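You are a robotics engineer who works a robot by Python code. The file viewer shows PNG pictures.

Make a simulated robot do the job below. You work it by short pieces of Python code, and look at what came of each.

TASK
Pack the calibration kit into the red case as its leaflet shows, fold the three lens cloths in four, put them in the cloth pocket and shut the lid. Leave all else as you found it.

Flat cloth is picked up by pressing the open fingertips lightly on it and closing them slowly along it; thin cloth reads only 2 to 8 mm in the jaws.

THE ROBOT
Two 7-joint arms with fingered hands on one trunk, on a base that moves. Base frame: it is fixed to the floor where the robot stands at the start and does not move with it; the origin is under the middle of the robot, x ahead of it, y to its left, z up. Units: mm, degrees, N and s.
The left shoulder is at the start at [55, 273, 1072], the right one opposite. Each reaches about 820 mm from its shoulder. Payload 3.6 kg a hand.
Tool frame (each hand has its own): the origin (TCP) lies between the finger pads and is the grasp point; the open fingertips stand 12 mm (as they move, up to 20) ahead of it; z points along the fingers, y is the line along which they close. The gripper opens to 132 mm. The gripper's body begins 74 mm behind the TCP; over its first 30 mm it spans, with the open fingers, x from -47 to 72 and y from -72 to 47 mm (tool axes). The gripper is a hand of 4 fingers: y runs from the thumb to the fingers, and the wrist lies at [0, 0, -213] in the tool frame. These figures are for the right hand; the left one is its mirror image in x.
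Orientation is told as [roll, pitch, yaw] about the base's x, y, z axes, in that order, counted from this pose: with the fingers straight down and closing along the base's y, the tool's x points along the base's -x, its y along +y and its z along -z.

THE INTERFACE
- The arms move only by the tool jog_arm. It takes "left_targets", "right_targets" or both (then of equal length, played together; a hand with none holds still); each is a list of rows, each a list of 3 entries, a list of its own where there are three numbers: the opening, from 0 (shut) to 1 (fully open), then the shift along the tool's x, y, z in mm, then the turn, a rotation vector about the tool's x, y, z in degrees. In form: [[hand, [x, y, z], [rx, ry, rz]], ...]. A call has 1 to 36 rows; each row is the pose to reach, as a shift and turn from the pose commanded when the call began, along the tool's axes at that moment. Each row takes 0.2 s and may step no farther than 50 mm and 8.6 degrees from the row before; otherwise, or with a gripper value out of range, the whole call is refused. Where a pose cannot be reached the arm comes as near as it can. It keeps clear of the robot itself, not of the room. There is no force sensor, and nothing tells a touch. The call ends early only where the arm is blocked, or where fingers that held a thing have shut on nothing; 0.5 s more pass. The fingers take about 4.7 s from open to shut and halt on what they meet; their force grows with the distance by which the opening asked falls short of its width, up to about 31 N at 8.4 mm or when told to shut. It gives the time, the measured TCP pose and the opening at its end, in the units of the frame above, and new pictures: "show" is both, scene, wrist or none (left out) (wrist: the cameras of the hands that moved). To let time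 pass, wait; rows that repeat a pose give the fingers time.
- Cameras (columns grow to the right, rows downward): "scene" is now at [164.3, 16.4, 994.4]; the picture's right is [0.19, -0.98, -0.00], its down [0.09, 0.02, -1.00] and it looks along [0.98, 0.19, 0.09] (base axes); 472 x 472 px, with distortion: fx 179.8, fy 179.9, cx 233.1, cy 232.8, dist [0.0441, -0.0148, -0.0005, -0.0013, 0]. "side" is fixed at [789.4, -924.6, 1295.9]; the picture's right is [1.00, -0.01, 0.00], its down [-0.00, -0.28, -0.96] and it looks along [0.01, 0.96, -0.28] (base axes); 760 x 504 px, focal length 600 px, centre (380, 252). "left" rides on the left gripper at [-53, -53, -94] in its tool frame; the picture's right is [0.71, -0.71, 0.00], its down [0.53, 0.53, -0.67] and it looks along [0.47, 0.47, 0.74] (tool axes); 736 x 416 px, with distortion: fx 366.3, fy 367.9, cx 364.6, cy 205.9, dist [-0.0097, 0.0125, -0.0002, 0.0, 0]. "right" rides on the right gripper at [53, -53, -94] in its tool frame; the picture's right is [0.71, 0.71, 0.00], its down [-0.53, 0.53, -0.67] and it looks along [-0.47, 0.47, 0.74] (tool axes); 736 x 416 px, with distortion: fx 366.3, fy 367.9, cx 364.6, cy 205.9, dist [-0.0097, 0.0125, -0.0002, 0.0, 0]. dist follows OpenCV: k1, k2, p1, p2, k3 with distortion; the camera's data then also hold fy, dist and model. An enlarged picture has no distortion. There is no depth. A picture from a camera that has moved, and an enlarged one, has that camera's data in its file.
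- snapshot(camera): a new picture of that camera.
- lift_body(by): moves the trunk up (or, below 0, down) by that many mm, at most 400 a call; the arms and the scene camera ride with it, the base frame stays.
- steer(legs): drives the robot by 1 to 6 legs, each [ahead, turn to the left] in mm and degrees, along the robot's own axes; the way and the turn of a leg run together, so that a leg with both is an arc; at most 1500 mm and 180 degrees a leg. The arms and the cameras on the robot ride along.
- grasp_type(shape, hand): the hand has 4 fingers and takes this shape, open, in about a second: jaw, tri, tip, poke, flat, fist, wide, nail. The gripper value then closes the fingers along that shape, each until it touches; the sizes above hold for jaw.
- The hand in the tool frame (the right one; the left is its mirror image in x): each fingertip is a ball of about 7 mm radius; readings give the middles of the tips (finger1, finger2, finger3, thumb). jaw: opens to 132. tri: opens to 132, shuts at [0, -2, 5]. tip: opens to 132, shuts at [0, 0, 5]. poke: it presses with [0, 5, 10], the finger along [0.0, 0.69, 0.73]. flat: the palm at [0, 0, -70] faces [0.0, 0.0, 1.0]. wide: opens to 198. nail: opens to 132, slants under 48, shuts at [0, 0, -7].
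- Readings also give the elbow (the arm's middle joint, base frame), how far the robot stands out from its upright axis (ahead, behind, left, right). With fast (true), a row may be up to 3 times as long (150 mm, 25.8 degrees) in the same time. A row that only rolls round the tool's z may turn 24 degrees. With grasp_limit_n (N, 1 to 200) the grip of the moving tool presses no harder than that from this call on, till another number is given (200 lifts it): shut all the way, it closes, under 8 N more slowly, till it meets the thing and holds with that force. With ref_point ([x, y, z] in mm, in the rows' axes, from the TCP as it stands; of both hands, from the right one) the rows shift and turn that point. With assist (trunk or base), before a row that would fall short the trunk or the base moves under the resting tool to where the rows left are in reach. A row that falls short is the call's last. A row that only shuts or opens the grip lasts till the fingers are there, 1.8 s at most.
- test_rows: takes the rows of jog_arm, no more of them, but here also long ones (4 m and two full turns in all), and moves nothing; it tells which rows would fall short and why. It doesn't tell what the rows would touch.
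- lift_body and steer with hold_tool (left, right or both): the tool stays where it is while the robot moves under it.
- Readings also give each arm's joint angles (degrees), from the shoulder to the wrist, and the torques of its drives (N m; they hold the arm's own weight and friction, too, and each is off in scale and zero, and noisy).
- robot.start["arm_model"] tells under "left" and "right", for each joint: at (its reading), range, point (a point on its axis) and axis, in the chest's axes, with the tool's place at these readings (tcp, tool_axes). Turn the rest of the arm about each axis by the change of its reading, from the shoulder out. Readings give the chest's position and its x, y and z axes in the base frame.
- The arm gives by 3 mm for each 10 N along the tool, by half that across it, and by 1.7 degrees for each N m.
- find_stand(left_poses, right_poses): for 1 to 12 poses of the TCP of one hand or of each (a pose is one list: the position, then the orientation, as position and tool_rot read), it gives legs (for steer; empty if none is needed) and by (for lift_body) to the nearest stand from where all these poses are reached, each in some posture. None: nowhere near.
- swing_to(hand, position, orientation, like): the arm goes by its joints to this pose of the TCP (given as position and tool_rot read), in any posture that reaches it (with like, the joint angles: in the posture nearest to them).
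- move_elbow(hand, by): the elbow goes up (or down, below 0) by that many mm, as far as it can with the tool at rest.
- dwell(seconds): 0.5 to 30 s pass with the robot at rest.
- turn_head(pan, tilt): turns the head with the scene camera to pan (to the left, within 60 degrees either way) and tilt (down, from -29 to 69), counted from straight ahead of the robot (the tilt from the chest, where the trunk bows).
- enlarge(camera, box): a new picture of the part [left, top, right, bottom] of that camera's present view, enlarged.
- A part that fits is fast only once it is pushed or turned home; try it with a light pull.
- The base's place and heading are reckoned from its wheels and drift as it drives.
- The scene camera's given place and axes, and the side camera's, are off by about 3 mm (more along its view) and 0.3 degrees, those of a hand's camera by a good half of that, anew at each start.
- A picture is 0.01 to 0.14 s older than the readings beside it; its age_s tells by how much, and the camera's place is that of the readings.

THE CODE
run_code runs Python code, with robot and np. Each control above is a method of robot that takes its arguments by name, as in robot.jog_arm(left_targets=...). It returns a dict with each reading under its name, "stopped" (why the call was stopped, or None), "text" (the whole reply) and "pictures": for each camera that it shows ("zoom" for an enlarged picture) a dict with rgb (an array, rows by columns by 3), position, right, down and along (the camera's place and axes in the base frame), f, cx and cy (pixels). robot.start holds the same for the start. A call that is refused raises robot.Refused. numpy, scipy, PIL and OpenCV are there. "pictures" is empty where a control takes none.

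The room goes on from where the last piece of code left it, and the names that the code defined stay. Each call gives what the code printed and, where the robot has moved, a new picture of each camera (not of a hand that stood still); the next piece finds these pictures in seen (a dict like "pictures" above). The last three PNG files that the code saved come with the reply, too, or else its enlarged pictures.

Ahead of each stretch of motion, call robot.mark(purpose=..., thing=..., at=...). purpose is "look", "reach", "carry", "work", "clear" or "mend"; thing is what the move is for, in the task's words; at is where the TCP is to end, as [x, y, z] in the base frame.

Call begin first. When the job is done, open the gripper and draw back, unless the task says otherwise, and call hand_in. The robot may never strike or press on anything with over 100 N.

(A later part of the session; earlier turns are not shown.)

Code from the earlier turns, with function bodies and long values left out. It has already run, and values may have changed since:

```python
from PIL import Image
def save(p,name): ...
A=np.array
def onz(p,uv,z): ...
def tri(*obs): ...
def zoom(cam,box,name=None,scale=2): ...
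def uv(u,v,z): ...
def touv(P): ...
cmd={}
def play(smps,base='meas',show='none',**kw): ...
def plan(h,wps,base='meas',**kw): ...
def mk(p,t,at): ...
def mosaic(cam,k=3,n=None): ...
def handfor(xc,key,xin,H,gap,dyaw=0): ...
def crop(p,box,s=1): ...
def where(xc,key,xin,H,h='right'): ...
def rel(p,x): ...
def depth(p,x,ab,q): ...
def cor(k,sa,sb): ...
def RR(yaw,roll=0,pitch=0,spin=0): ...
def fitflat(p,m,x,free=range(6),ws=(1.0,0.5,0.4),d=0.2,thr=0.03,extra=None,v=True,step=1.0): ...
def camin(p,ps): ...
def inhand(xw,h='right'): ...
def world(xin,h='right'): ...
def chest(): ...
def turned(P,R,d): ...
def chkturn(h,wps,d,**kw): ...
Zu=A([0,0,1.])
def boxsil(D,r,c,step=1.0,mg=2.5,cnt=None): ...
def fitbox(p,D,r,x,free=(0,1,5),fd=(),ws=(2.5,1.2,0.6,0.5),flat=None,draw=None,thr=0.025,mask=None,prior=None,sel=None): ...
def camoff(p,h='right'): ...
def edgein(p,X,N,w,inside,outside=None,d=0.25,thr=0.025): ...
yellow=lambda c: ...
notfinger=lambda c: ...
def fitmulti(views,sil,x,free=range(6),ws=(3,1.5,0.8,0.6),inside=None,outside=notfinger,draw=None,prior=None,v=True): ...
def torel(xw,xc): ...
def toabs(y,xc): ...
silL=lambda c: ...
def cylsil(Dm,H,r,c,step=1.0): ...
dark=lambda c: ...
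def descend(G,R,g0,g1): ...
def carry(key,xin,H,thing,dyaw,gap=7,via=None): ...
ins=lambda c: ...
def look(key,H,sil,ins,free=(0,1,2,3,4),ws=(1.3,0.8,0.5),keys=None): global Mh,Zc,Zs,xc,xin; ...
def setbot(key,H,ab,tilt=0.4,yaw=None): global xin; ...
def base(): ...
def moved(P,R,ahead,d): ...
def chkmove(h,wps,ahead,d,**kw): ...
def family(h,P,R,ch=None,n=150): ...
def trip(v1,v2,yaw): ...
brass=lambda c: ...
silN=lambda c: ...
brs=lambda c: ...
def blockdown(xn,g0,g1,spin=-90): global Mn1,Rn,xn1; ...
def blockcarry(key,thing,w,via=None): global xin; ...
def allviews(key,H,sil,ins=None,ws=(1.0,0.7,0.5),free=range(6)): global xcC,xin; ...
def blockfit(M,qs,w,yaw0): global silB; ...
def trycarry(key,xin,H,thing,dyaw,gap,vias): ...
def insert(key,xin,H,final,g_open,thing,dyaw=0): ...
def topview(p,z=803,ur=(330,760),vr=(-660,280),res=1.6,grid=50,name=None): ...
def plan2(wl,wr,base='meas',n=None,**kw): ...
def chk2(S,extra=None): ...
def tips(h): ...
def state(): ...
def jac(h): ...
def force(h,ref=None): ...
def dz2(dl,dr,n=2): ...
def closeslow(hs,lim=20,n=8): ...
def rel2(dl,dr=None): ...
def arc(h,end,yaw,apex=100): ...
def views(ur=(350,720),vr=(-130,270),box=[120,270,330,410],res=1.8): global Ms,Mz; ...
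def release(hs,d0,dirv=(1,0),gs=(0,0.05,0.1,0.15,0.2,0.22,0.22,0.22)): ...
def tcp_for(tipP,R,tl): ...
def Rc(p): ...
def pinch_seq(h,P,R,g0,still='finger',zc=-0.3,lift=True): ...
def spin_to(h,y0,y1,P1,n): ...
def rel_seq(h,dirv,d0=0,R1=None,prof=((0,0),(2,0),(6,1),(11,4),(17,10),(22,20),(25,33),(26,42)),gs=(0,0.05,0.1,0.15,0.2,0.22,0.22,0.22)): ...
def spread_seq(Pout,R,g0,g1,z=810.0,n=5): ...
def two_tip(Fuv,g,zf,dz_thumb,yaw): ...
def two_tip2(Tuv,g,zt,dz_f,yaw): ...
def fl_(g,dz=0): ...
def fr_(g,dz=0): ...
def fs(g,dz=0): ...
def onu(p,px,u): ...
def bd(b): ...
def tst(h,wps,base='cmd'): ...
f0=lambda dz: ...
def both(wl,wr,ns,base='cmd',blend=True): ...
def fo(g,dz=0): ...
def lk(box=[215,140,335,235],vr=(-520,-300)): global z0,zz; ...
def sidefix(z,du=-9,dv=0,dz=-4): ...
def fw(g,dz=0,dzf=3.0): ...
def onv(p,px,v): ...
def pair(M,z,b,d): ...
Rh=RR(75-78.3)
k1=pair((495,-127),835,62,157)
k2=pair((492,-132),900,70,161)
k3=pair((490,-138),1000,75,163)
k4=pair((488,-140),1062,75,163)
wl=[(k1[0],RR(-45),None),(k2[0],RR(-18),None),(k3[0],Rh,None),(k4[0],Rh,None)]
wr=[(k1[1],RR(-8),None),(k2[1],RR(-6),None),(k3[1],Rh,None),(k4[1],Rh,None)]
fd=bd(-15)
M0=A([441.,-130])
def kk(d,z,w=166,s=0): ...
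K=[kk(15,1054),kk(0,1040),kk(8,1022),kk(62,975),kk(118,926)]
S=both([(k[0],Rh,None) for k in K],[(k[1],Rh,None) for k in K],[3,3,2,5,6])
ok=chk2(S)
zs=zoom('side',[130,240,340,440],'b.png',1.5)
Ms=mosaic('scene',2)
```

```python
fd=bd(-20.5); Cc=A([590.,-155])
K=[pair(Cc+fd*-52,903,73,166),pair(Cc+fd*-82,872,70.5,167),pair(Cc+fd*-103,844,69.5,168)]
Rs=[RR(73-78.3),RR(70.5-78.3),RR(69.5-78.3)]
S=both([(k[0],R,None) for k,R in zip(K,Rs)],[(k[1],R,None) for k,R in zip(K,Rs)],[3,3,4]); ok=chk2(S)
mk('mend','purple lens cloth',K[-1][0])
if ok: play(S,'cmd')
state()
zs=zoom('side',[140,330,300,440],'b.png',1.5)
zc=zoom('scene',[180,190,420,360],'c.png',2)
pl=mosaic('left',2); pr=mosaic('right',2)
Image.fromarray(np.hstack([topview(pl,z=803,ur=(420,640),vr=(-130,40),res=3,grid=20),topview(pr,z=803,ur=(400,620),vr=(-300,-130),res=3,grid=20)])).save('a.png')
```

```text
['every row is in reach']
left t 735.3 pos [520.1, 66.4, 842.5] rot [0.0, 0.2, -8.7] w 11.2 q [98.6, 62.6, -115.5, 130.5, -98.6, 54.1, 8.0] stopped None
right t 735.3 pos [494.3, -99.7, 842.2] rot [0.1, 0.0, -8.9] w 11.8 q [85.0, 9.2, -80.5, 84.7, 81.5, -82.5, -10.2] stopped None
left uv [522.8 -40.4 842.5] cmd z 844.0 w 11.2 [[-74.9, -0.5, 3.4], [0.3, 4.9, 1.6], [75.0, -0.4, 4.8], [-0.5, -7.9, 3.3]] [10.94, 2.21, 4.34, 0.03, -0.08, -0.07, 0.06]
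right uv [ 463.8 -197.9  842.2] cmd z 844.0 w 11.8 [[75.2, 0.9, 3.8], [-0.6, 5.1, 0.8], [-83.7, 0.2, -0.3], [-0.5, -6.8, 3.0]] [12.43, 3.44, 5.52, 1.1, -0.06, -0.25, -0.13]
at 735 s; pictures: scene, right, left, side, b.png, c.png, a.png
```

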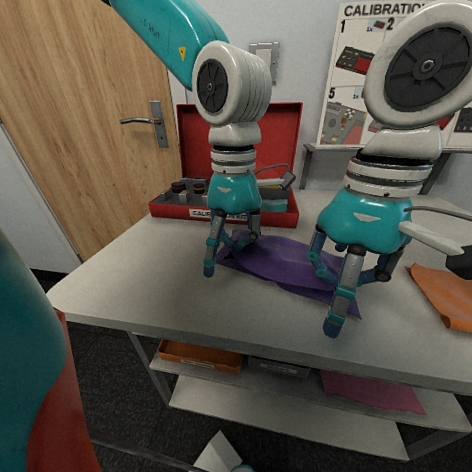

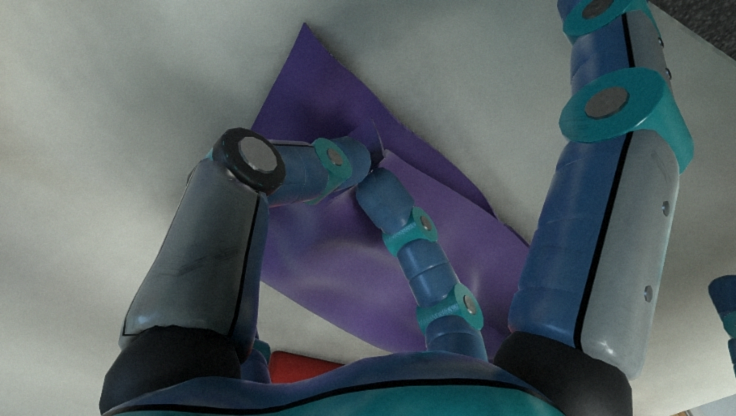

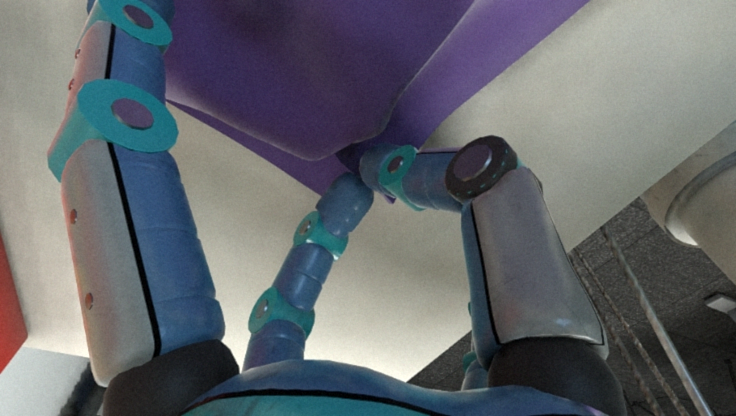

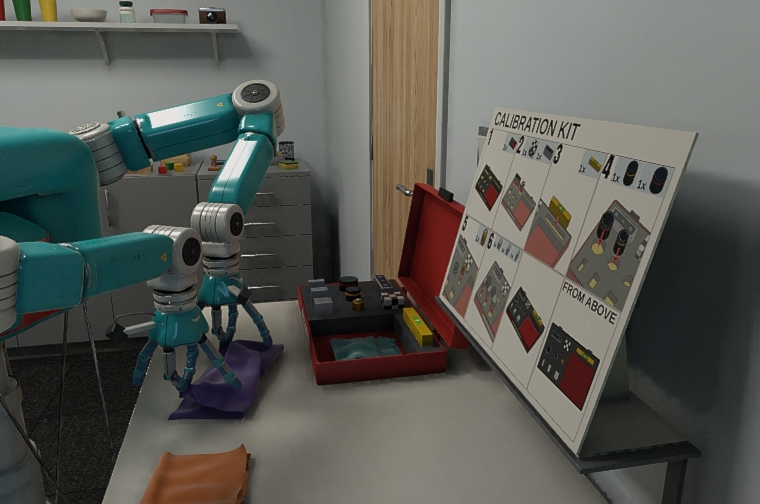

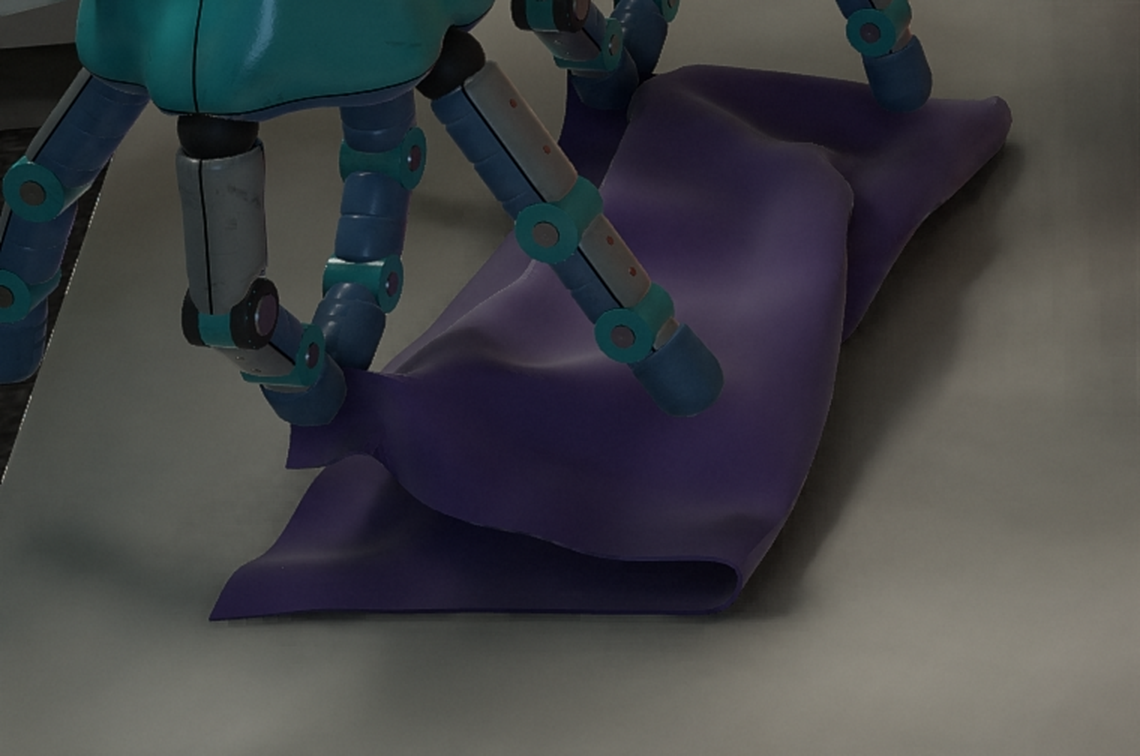

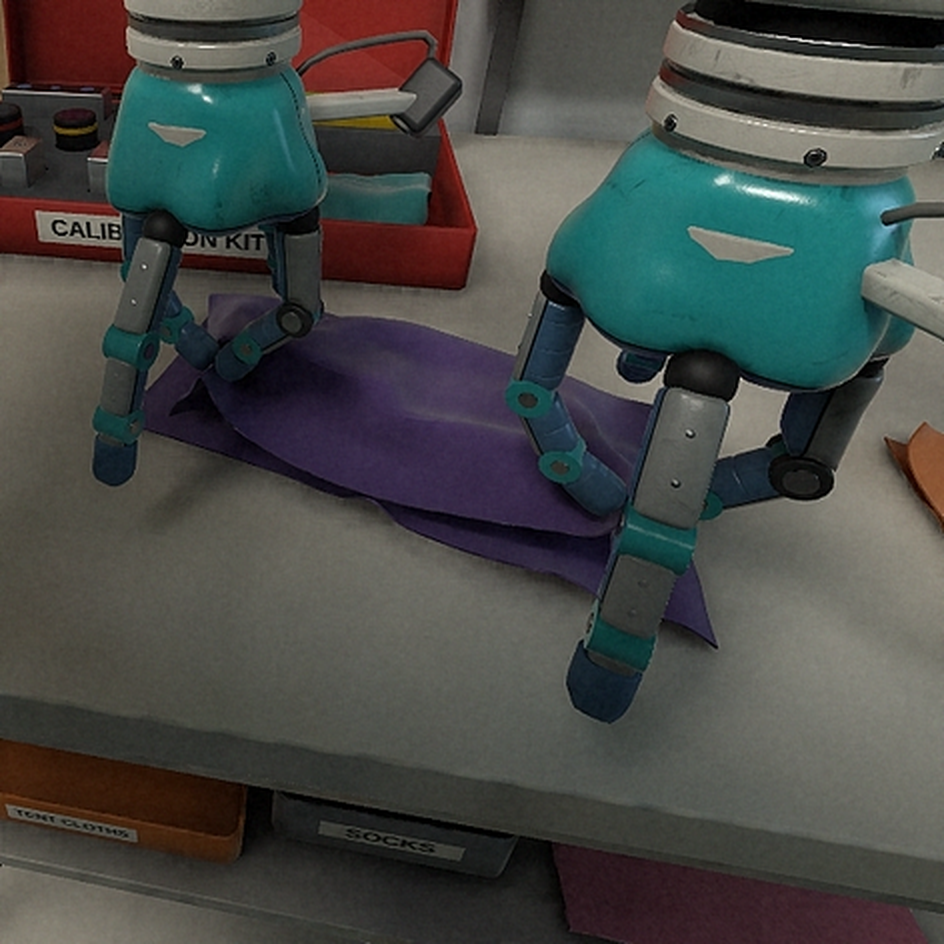

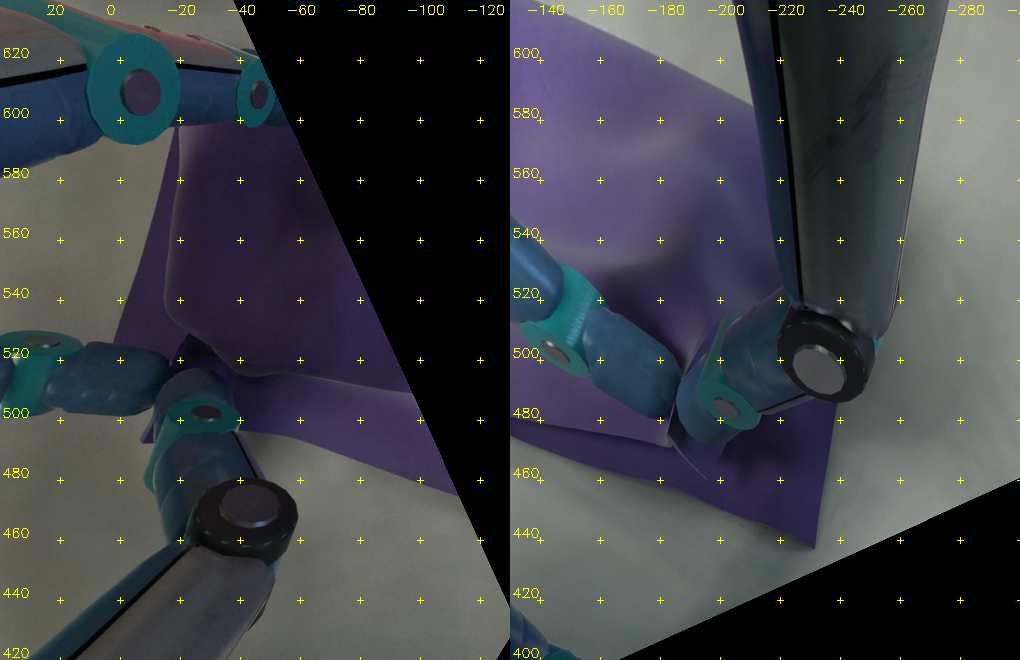

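```python
Rf=RR(69.5-78.3); e=bd(69.5)
EL=A([522.8,-40.4])-fd*9+e*1; ER=A([463.8,-197.9])-fd*3-e*1
def relseq(E,sg):
    S=[]
    for t,z in ((0.4,836),(0.8,826),(1,820),(1,818)):
        P0=touv(cmd['left' if sg>0 else 'right'][0])[:2]; q=P0+(E-P0)*t; S.append((uv(q[0],q[1],z),Rf,0.0))
    for g,z in ((0.05,818),(0.1,818),(0.14,818),(0.18,817.5),(0.22,817),(0.26,817),(0.30,817),(0.34,818),(0.37,824),(0.38,838),(0.38,858),(0.38,875),(0.38,882)):
        q=E+sg*e*max(0,66*g+1)*(1 if g>=0.1 else 0.3); S.append((uv(q[0],q[1],z),Rf,g))
    return S
S={'left':relseq(EL,1),'right':relseq(ER,-1)}
mk('mend','purple lens cloth',S['left'][3][0])
play(S,'cmd'); state()
zs=zoom('side',[140,330,300,440],'b.png',1.5)
zc=zoom('scene',[180,190,420,360],'c.png',2)
Ms=mosaic('scene',2)
im=topview(Ms,z=806,ur=(400,680),vr=(-320,40),res=2.6,name='a.png',grid=20)
```

```text
left t 739.1 pos [515.5, 95.1, 880.3] rot [0.0, 0.3, -8.7] w 48.4 q [103.9, 71.7, -116.0, 136.3, -93.9, 56.8, 2.9] stopped None
right t 739.1 pos [487.9, -126.9, 880.8] rot [0.1, 0.0, -8.9] w 50.4 q [87.3, 15.7, -77.7, 91.8, 84.9, -85.2, -9.4] stopped None
left uv [524.1 -11.4 880.3] cmd z 882.0 w 48.4 [[-94.0, -0.1, -7.3], [0.0, 30.8, 4.6], [96.1, 0.1, -8.8], [-1.0, -32.3, 6.2]] [9.86, 1.17, 4.54, -0.02, -0.04, -0.04, 0.05]
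right uv [ 452.  -223.2  880.8] cmd z 882.0 w 50.4 [[95.5, 0.1, -9.8], [-0.2, 31.8, 4.0], [-95.8, -0.8, -8.4], [0.1, -31.7, 4.7]] [12.94, 4.38, 5.68, 0.35, -0.04, -0.17, -0.1]
at 739 s; pictures: scene, right, left, side, b.png, c.png, a.png
```

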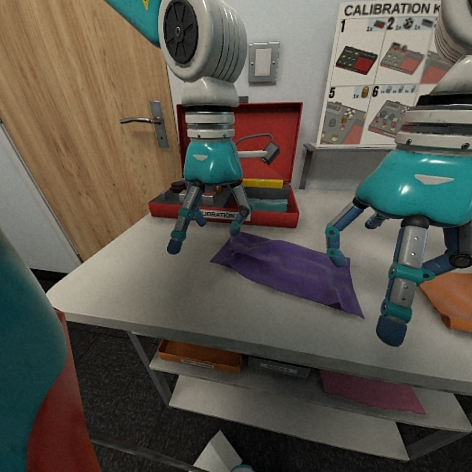

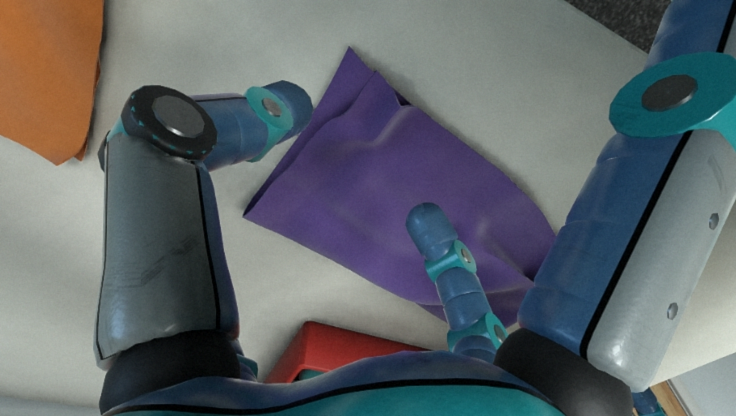

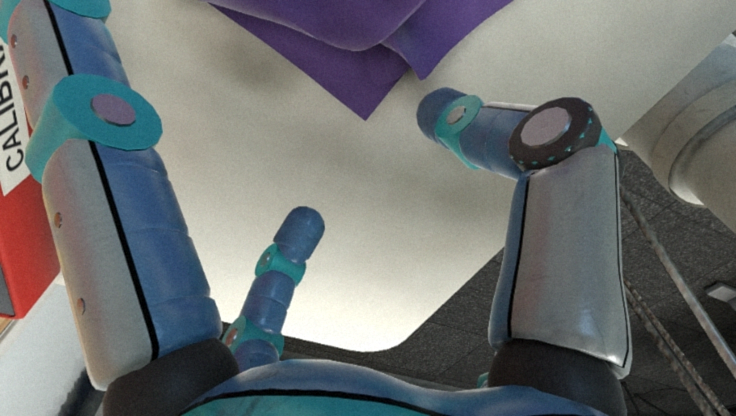

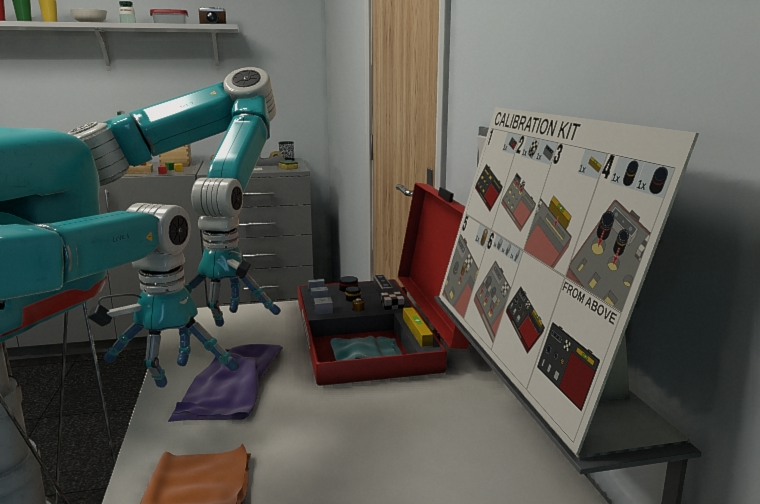

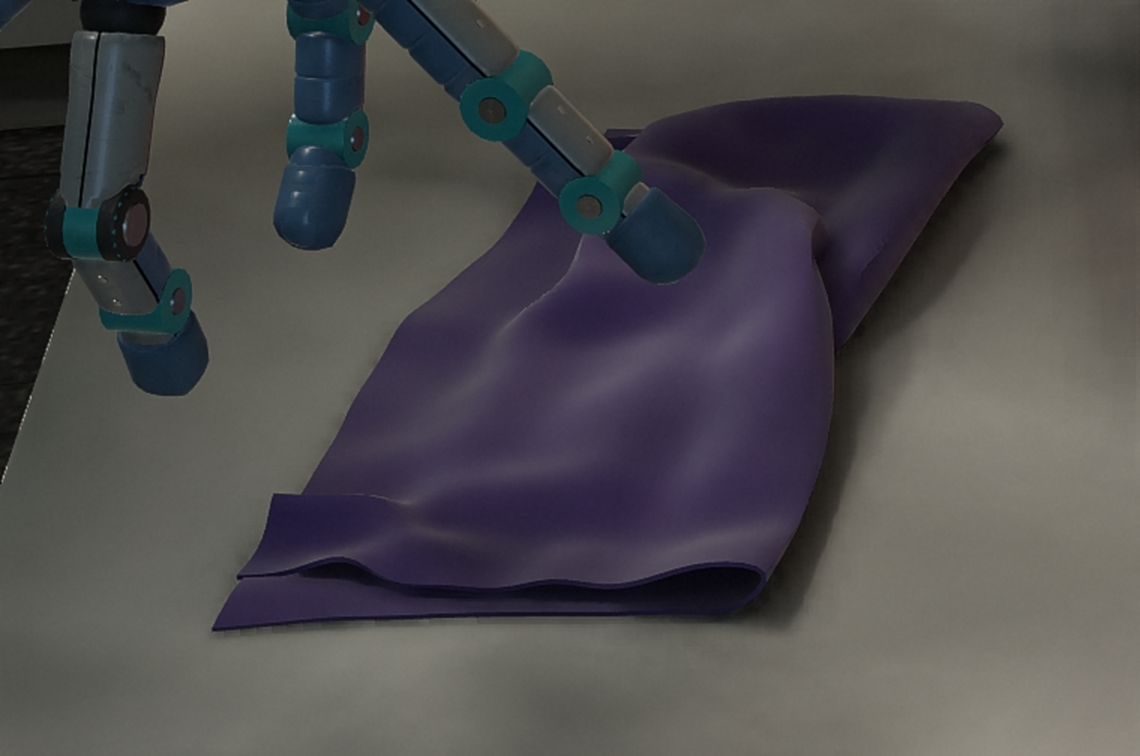

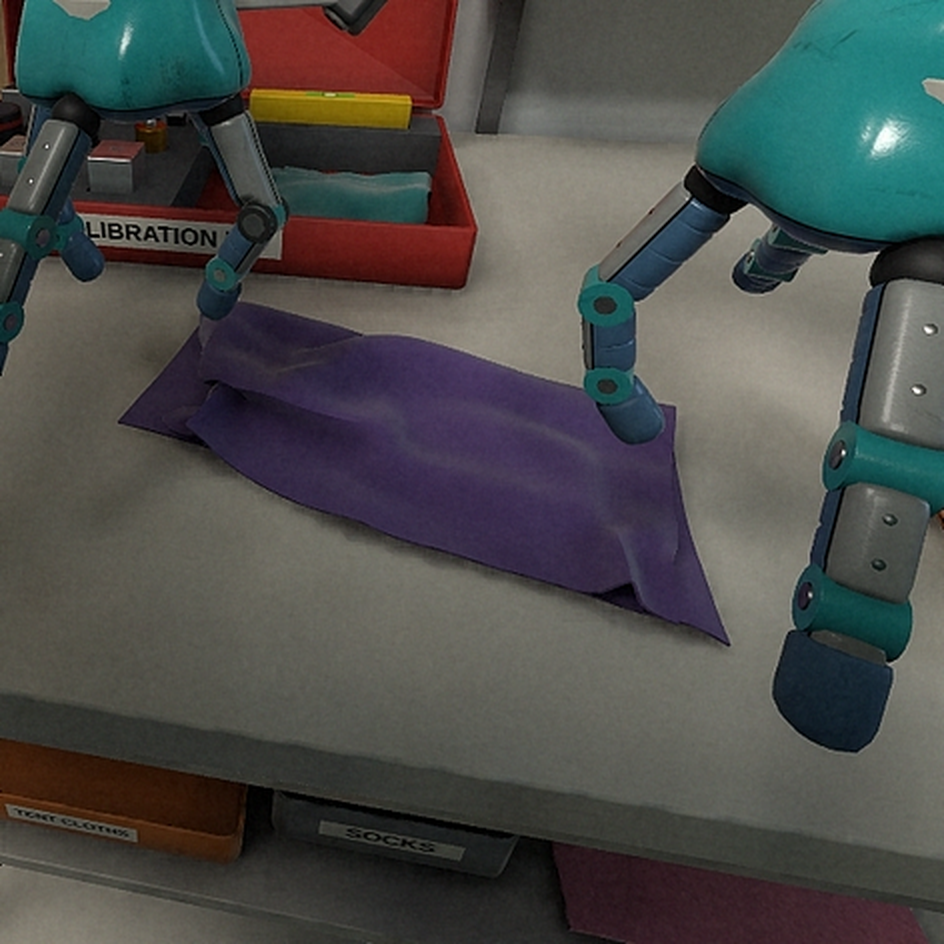

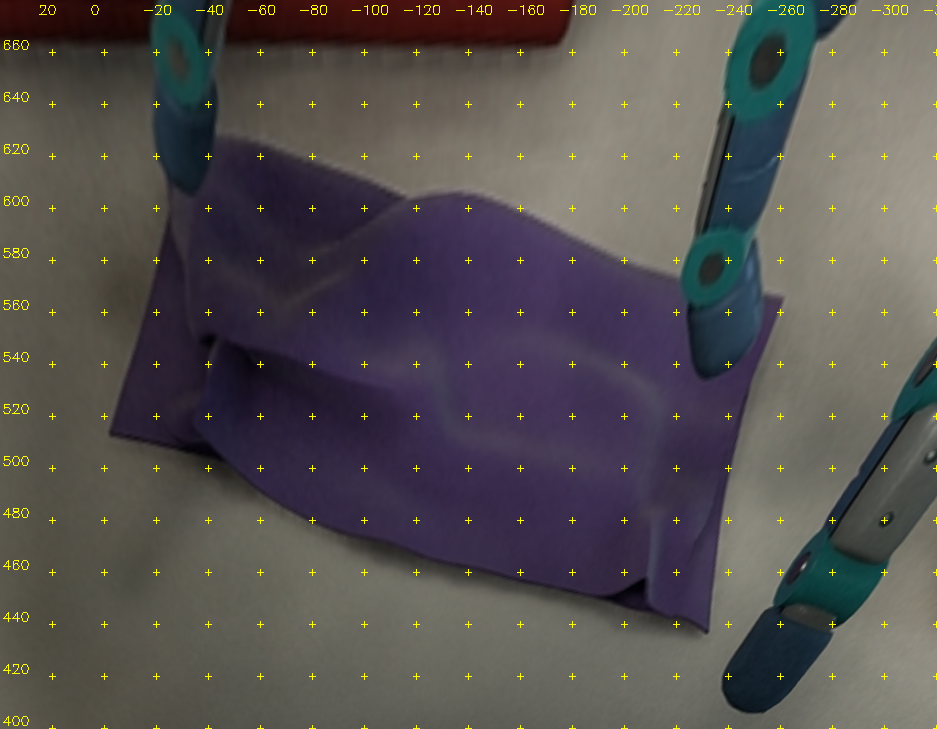

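```python
zc=zoom('scene',[200,220,300,300],'a.png',2)
zl=zoom('left',[200,0,540,190],'b.png',1.8)
zs=zoom('side',[200,335,295,395],'c.png',1.5)
```

```text
at 739 s; pictures: a.png, b.png, c.png
```

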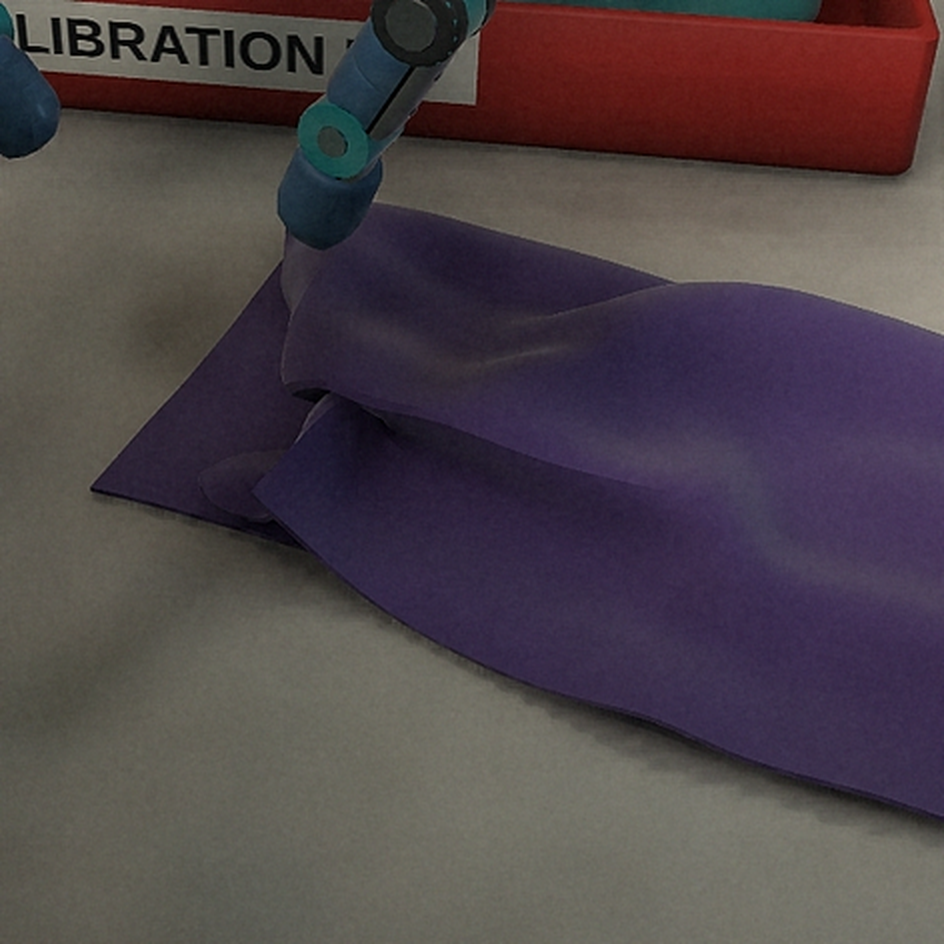

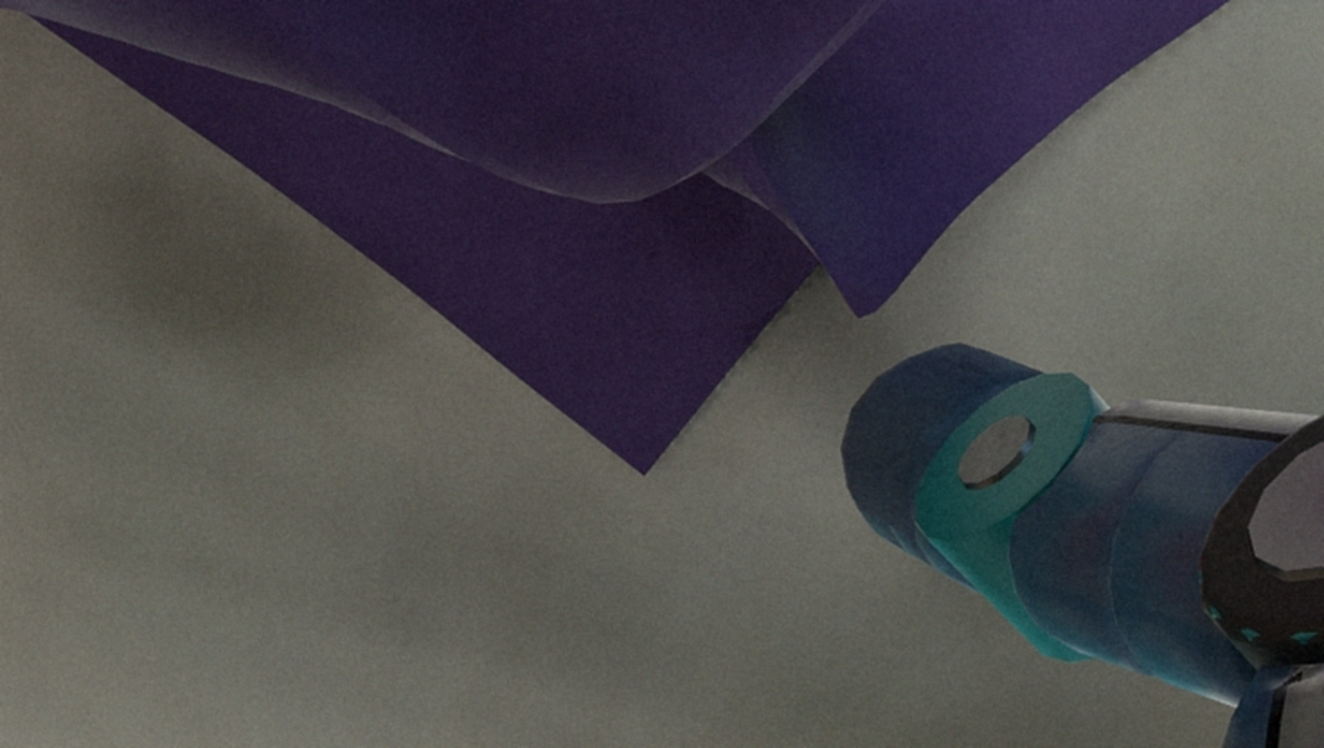

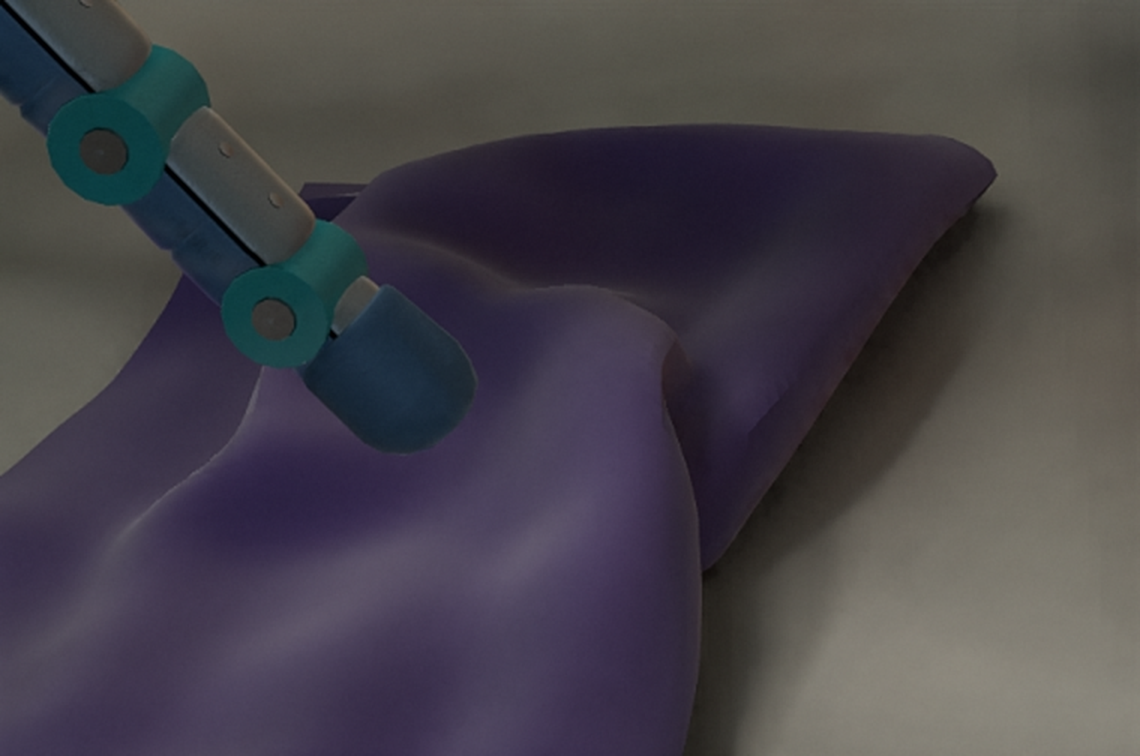

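```python
def bright(p,name,g=2.2):
    im=np.clip((A(p['rgb']).astype(float)/255)**0.8*g*255*0.8,0,255).astype(np.uint8); Image.fromarray(im).save(name)
z1=zoom('scene',[208,243,252,287],None,2); bright(z1,'a.png')
z2=zoom('left',[350,10,470,100],None,1.6); bright(z2,'b.png')
z3=zoom('right',[440,180,600,340],None,1.6); bright(z3,'c.png')
X,e_=tri((zc,(255,490)),(zl,(865,318))); print(touv(X).round(1),np.round(e_,1))
X,e_=tri((zc,(92,489)),(zl,(645,474))); print(touv(X).round(1),np.round(e_,1))
X,e_=tri((zc,(283,380)),(zl,(610,203))); print(touv(X).round(1),np.round(e_,1))
print(touv(onz(zl,(645,474),803)))
```

```text
[504.9 -33.6 818.5] [2.9 2.9]
[516.    1.4 804.8] [2.8 2.8]
[536.2 -33.6 820.3] [2.7 2.7]
[515.54   5.35 803.  ]
at 739 s; pictures: a.png, b.png, c.png
```

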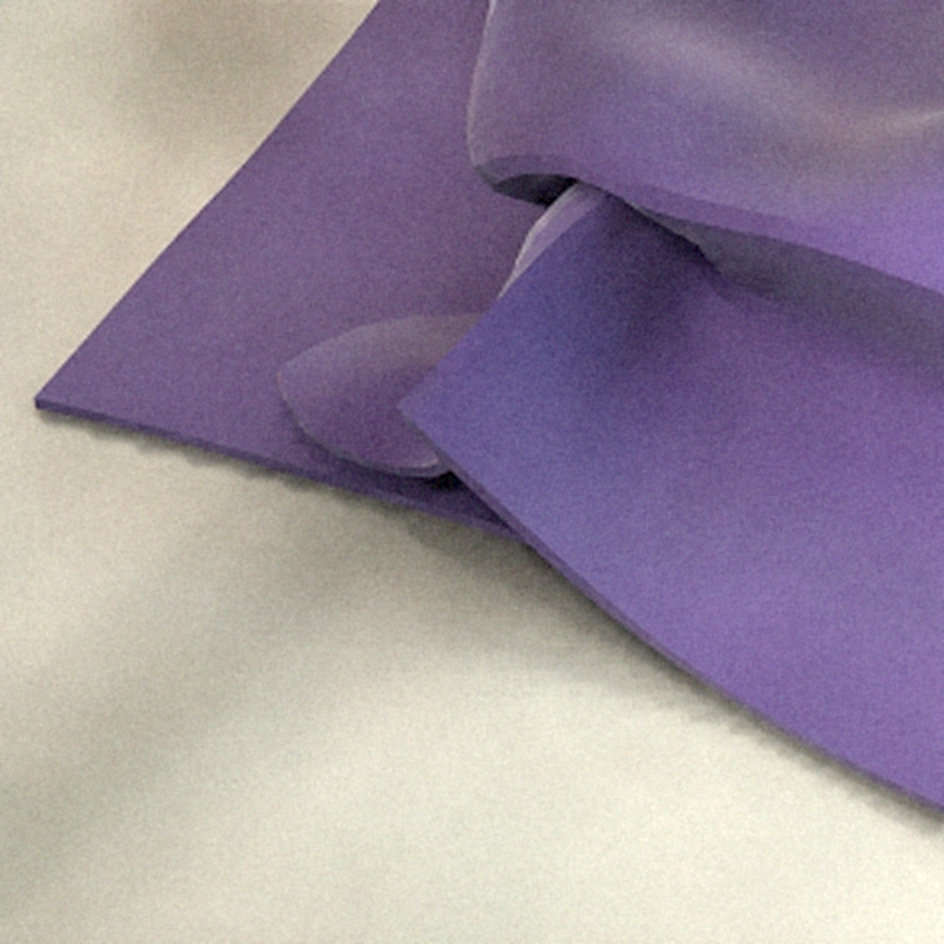

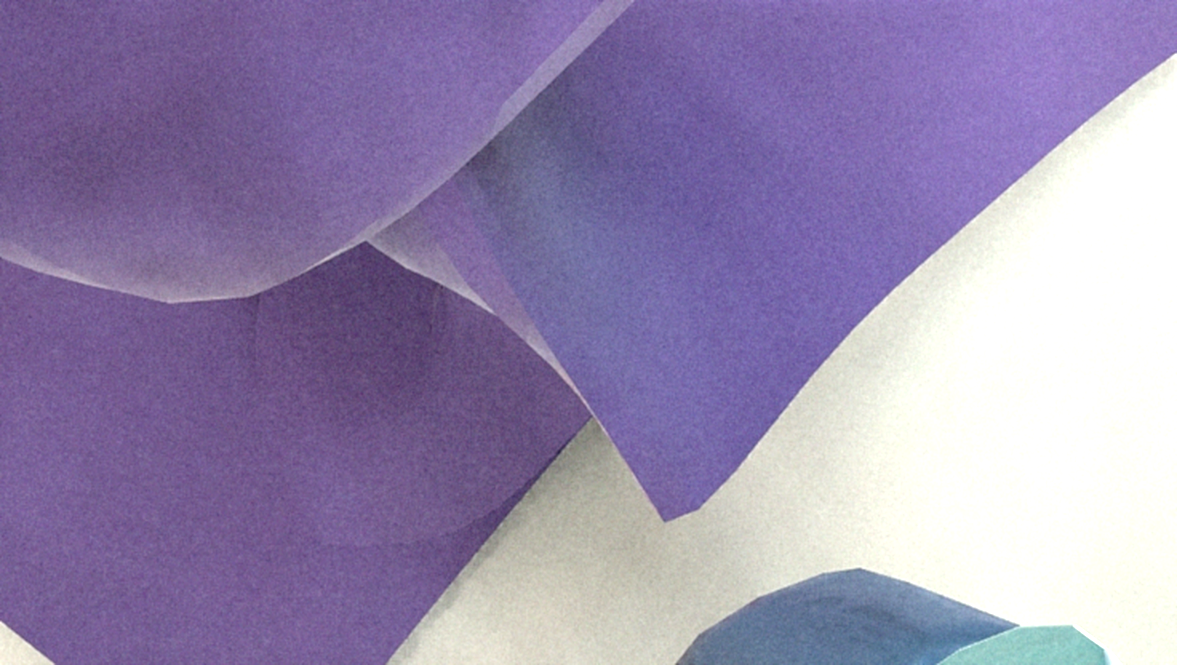

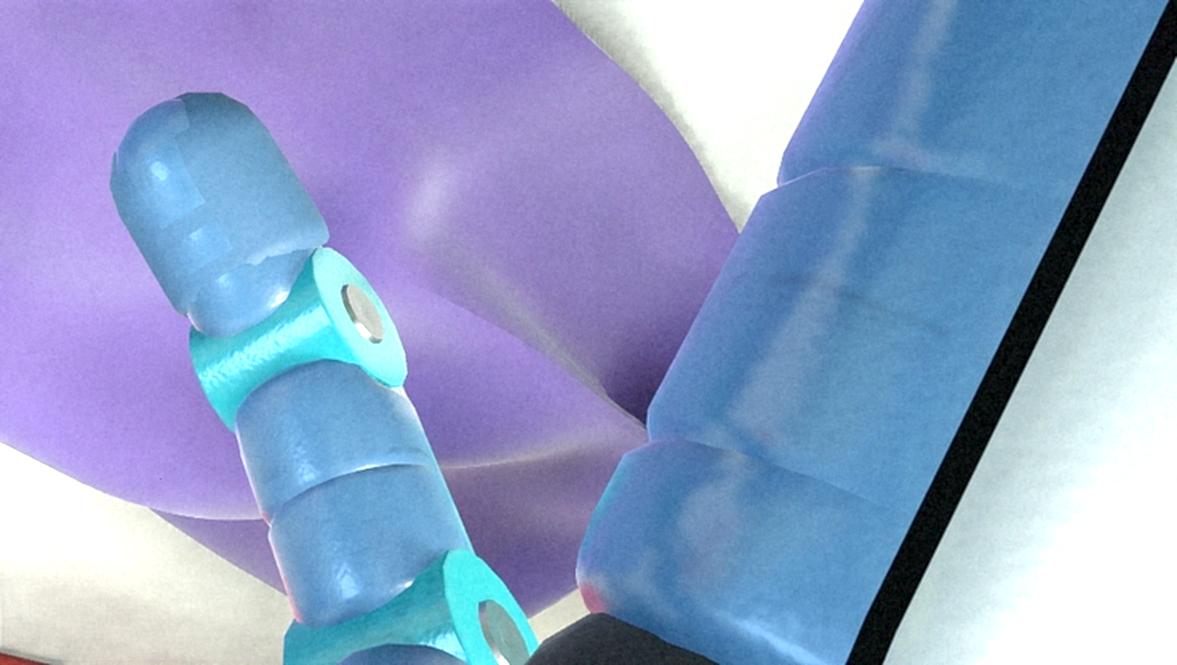

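```python
ys=-12-78.3; T=(503,-53)
def fs_(g,dz=0,dzf=3.0): return two_tip2(T,g,805.8+dz,dzf*min(1,(14+132*g)/45),ys)
st=fs_(0.13,30)
wl=[(uv(515,-35,875),RR(-45),0.25),(st[0],st[1],0.13)]
wr=[(uv(468,-310,885),RR(-8.8),0.38),(uv(490,-405,868),RR(-8.8),0.38)]
S=plan2(wl,wr,'cmd',v=30); chk2(S)
mk('mend','purple lens cloth',st[0])
play(S,'cmd')
SL=[fs_(0.13,dz) for dz in (18,9,3,0,0)]+[fs_(g) for g in np.arange(0.17,0.90,0.04)]+[fs_(0.92,4),fs_(0.93,14),fs_(0.93,32),fs_(0.93,52),fs_(0.93,62)]
print(len(SL))
play({'left':SL},'cmd'); state()
zs=zoom('side',[140,330,300,440],'b.png',1.5)
zc=zoom('scene',[190,200,390,350],None,2); bright(zc,'c.png',1.6)
Ms=mosaic('scene',2)
im=topview(Ms,z=806,ur=(400,680),vr=(-320,40),res=2.6,name='a.png',grid=20)
```

```text
['every row is in reach']
left t 742.2 pos [518.3, 49.9, 840.4] rot [3.6, 0.3, -90.3] w 17.1 q [101.9, 57.3, -118.4, 131.3, -103.6, 53.1, -64.7] stopped None
right t 742.2 pos [562.2, -298.6, 865.8] rot [0.1, 0.0, -8.9] w 50.4 q [81.7, 31.2, -76.6, 79.7, 85.7, -83.3, -37.9] stopped None
29
left t 748.4 pos [570.8, 49.9, 872.9] rot [1.0, 0.0, -90.5] w 122.4 q [105.3, 61.8, -117.1, 121.7, -87.0, 53.6, -85.5] stopped None
left uv [569.1 -66.9 872.9] cmd z 874.3 w 122.4 [[-89.6, 0.1, -4.2], [0.0, 68.6, 5.4], [89.8, -0.2, -4.2], [0.2, -68.1, 5.0]] [12.2, 2.48, 4.59, -0.59, 0.01, 0.0, 0.03]
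right uv [ 489.8 -406.1  866. ] cmd z 868.0 w 50.4 [[95.5, 0.1, -9.8], [-0.2, 31.8, 4.0], [-95.8, -0.8, -8.4], [0.1, -31.7, 4.7]] [14.57, 4.51, 5.56, 1.05, -0.13, -0.22, -0.08]
at 748 s; pictures: scene, right, left, side, b.png, c.png, a.png
```

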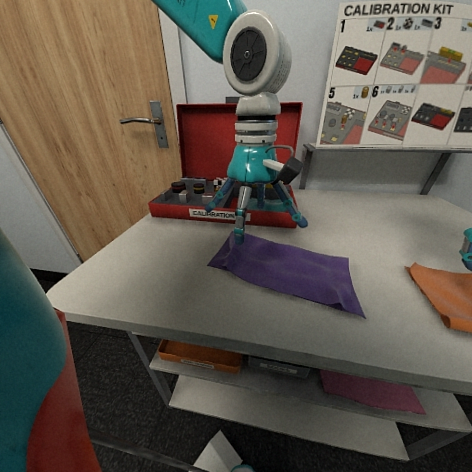

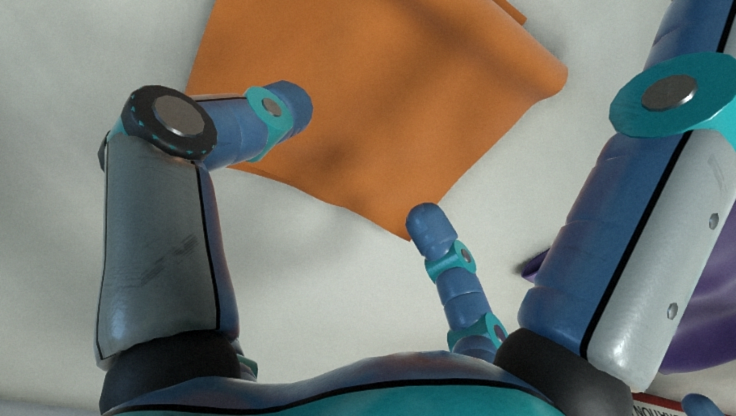

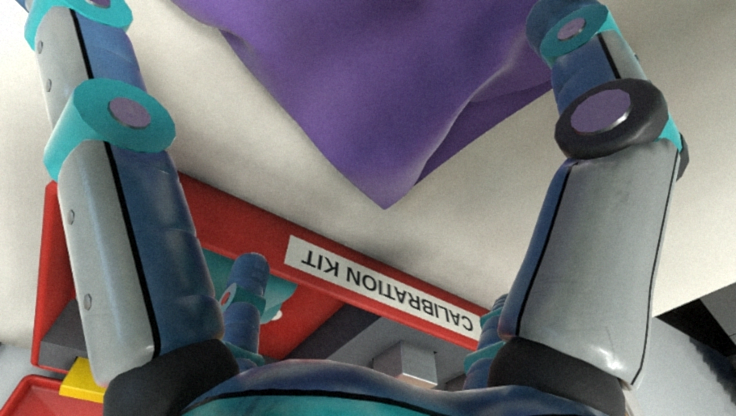

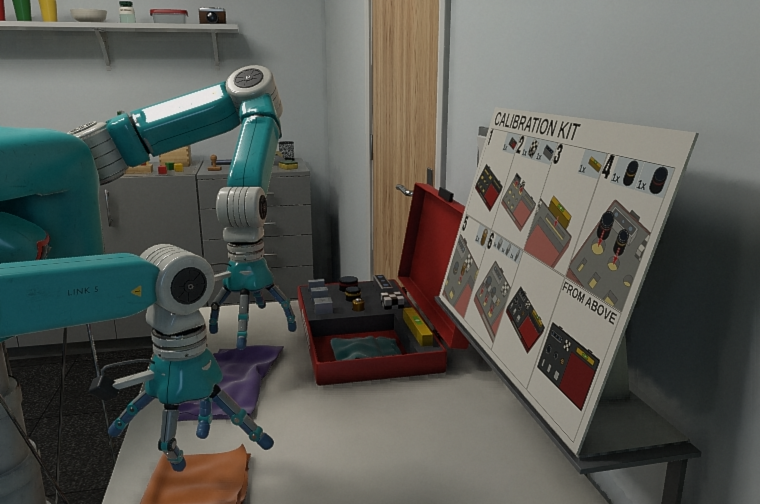

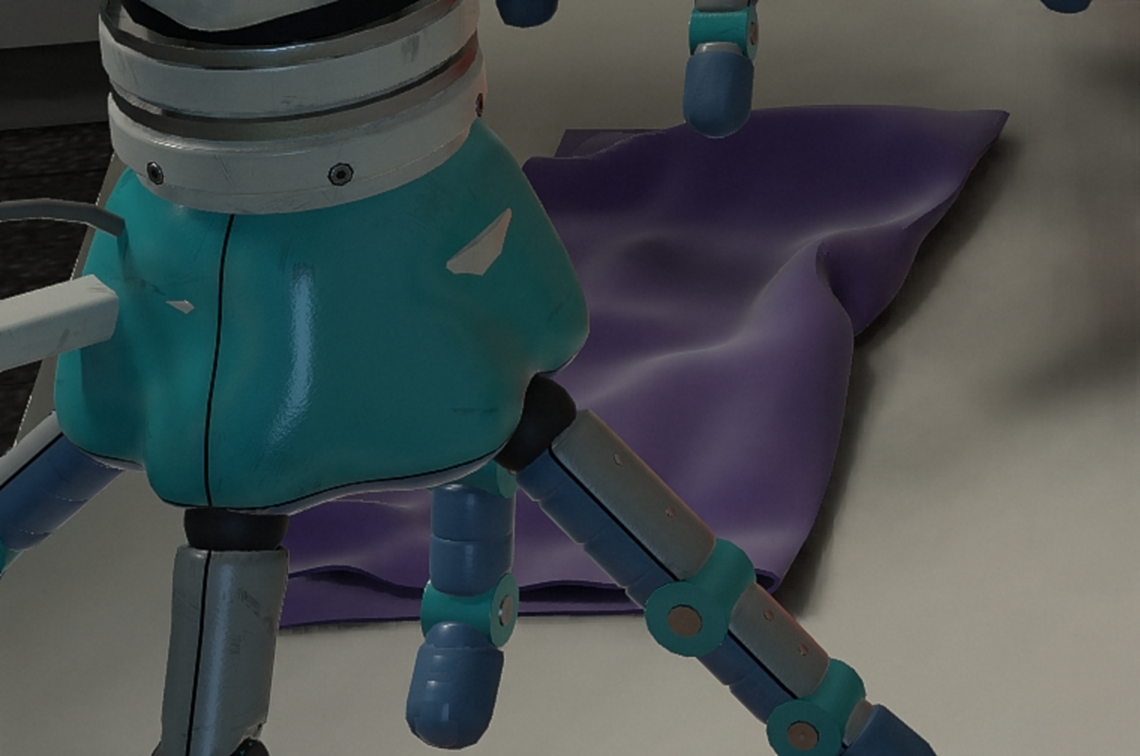

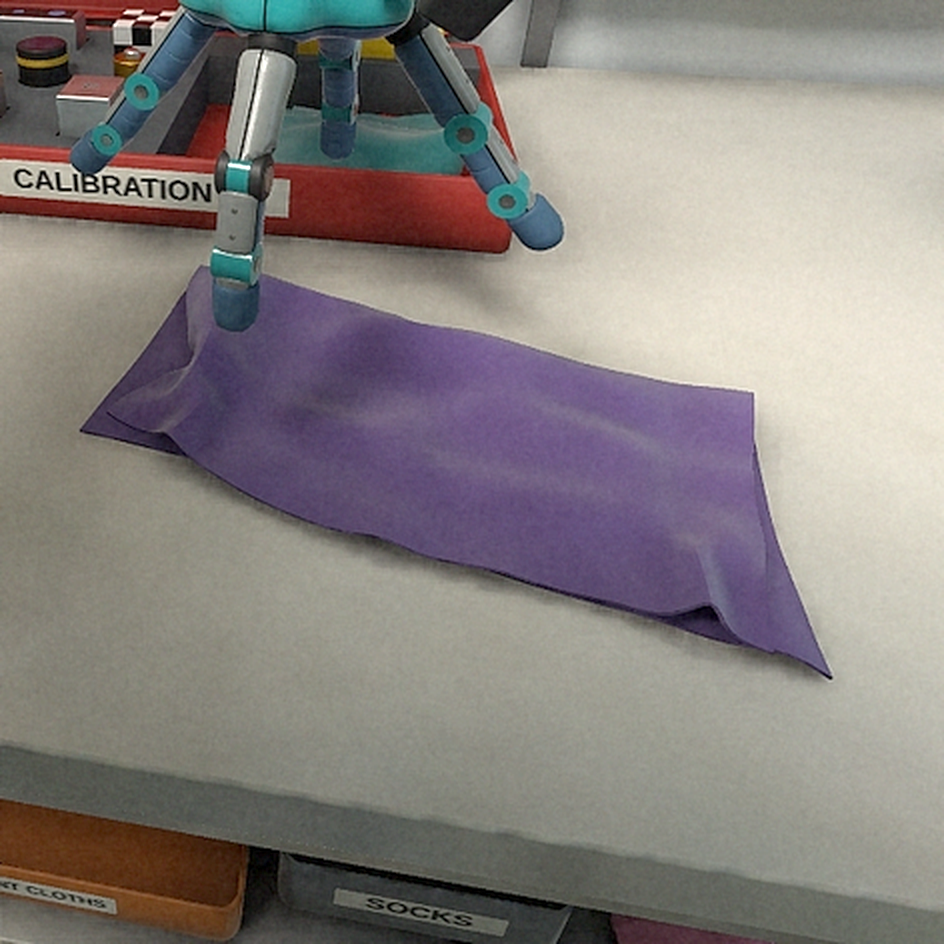

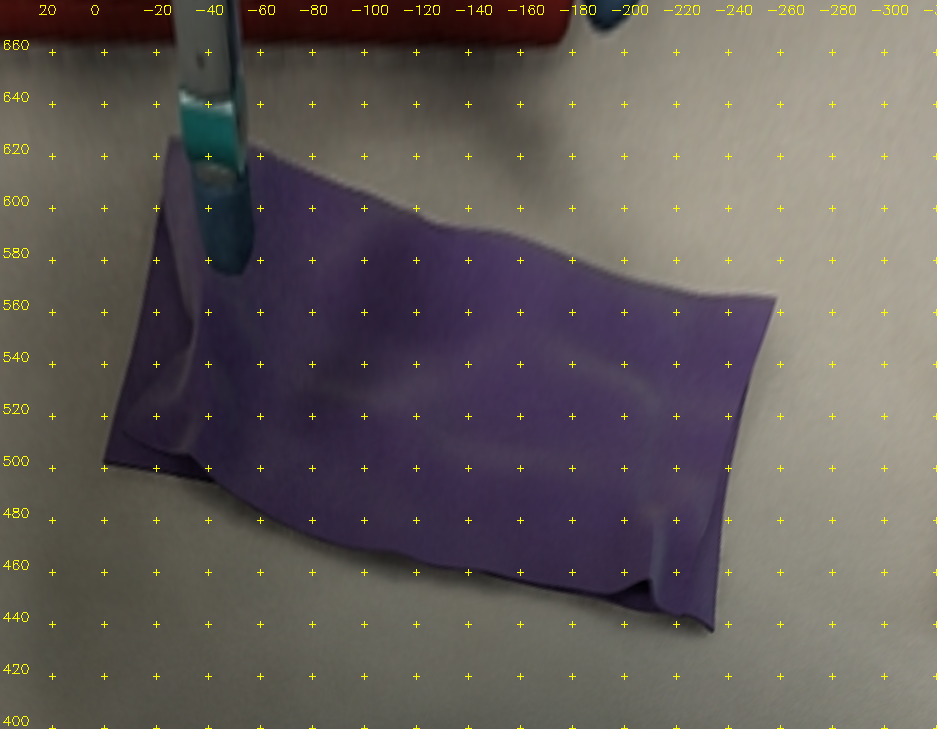

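```python
Rm_=RR(75-78.3); Pm=uv(532,-126,812)
S=plan('left',[(uv(545,-105,868),RR(-35),0.55),(Pm+Zu*38,Rm_,0.34)],'cmd',v=30,gs=0.05)
S+=[(Pm+Zu*dz,Rm_,0.34) for dz in (24,13,6,2,0,0)]
mk('mend','purple lens cloth',Pm)
play({'left':S},'cmd'); state()
zc=zoom('scene',[190,200,390,350],None,2); bright(zc,'c.png',1.6)
Ms=mosaic('scene',2)
im=topview(Ms,z=806,ur=(400,680),vr=(-320,40),res=2.6,name='a.png',grid=20)
```

```text
left t 752.5 pos [546.2, -16.4, 813.6] rot [0.1, 0.2, -3.4] w 45.9 q [101.5, 44.2, -118.7, 113.3, -89.2, 47.3, 11.5] stopped None
left uv [ 531.5 -126.8  813.6] cmd z 812.0 w 45.9 [[-91.8, -0.1, -6.1], [-0.6, 28.8, 4.6], [95.3, -0.1, -7.6], [0.7, -29.6, 5.2]] [10.8, 2.77, 2.98, -0.84, -0.11, -0.14, 0.01]
right uv [ 489.5 -405.9  866.1] cmd z 868.0 w 50.4 [[95.5, 0.1, -9.8], [-0.2, 31.8, 4.0], [-95.8, -0.8, -8.4], [0.1, -31.7, 4.7]] [14.36, 4.06, 5.55, 0.62, -0.11, -0.13, -0.07]
at 753 s; pictures: scene, left, side, c.png, a.png
```

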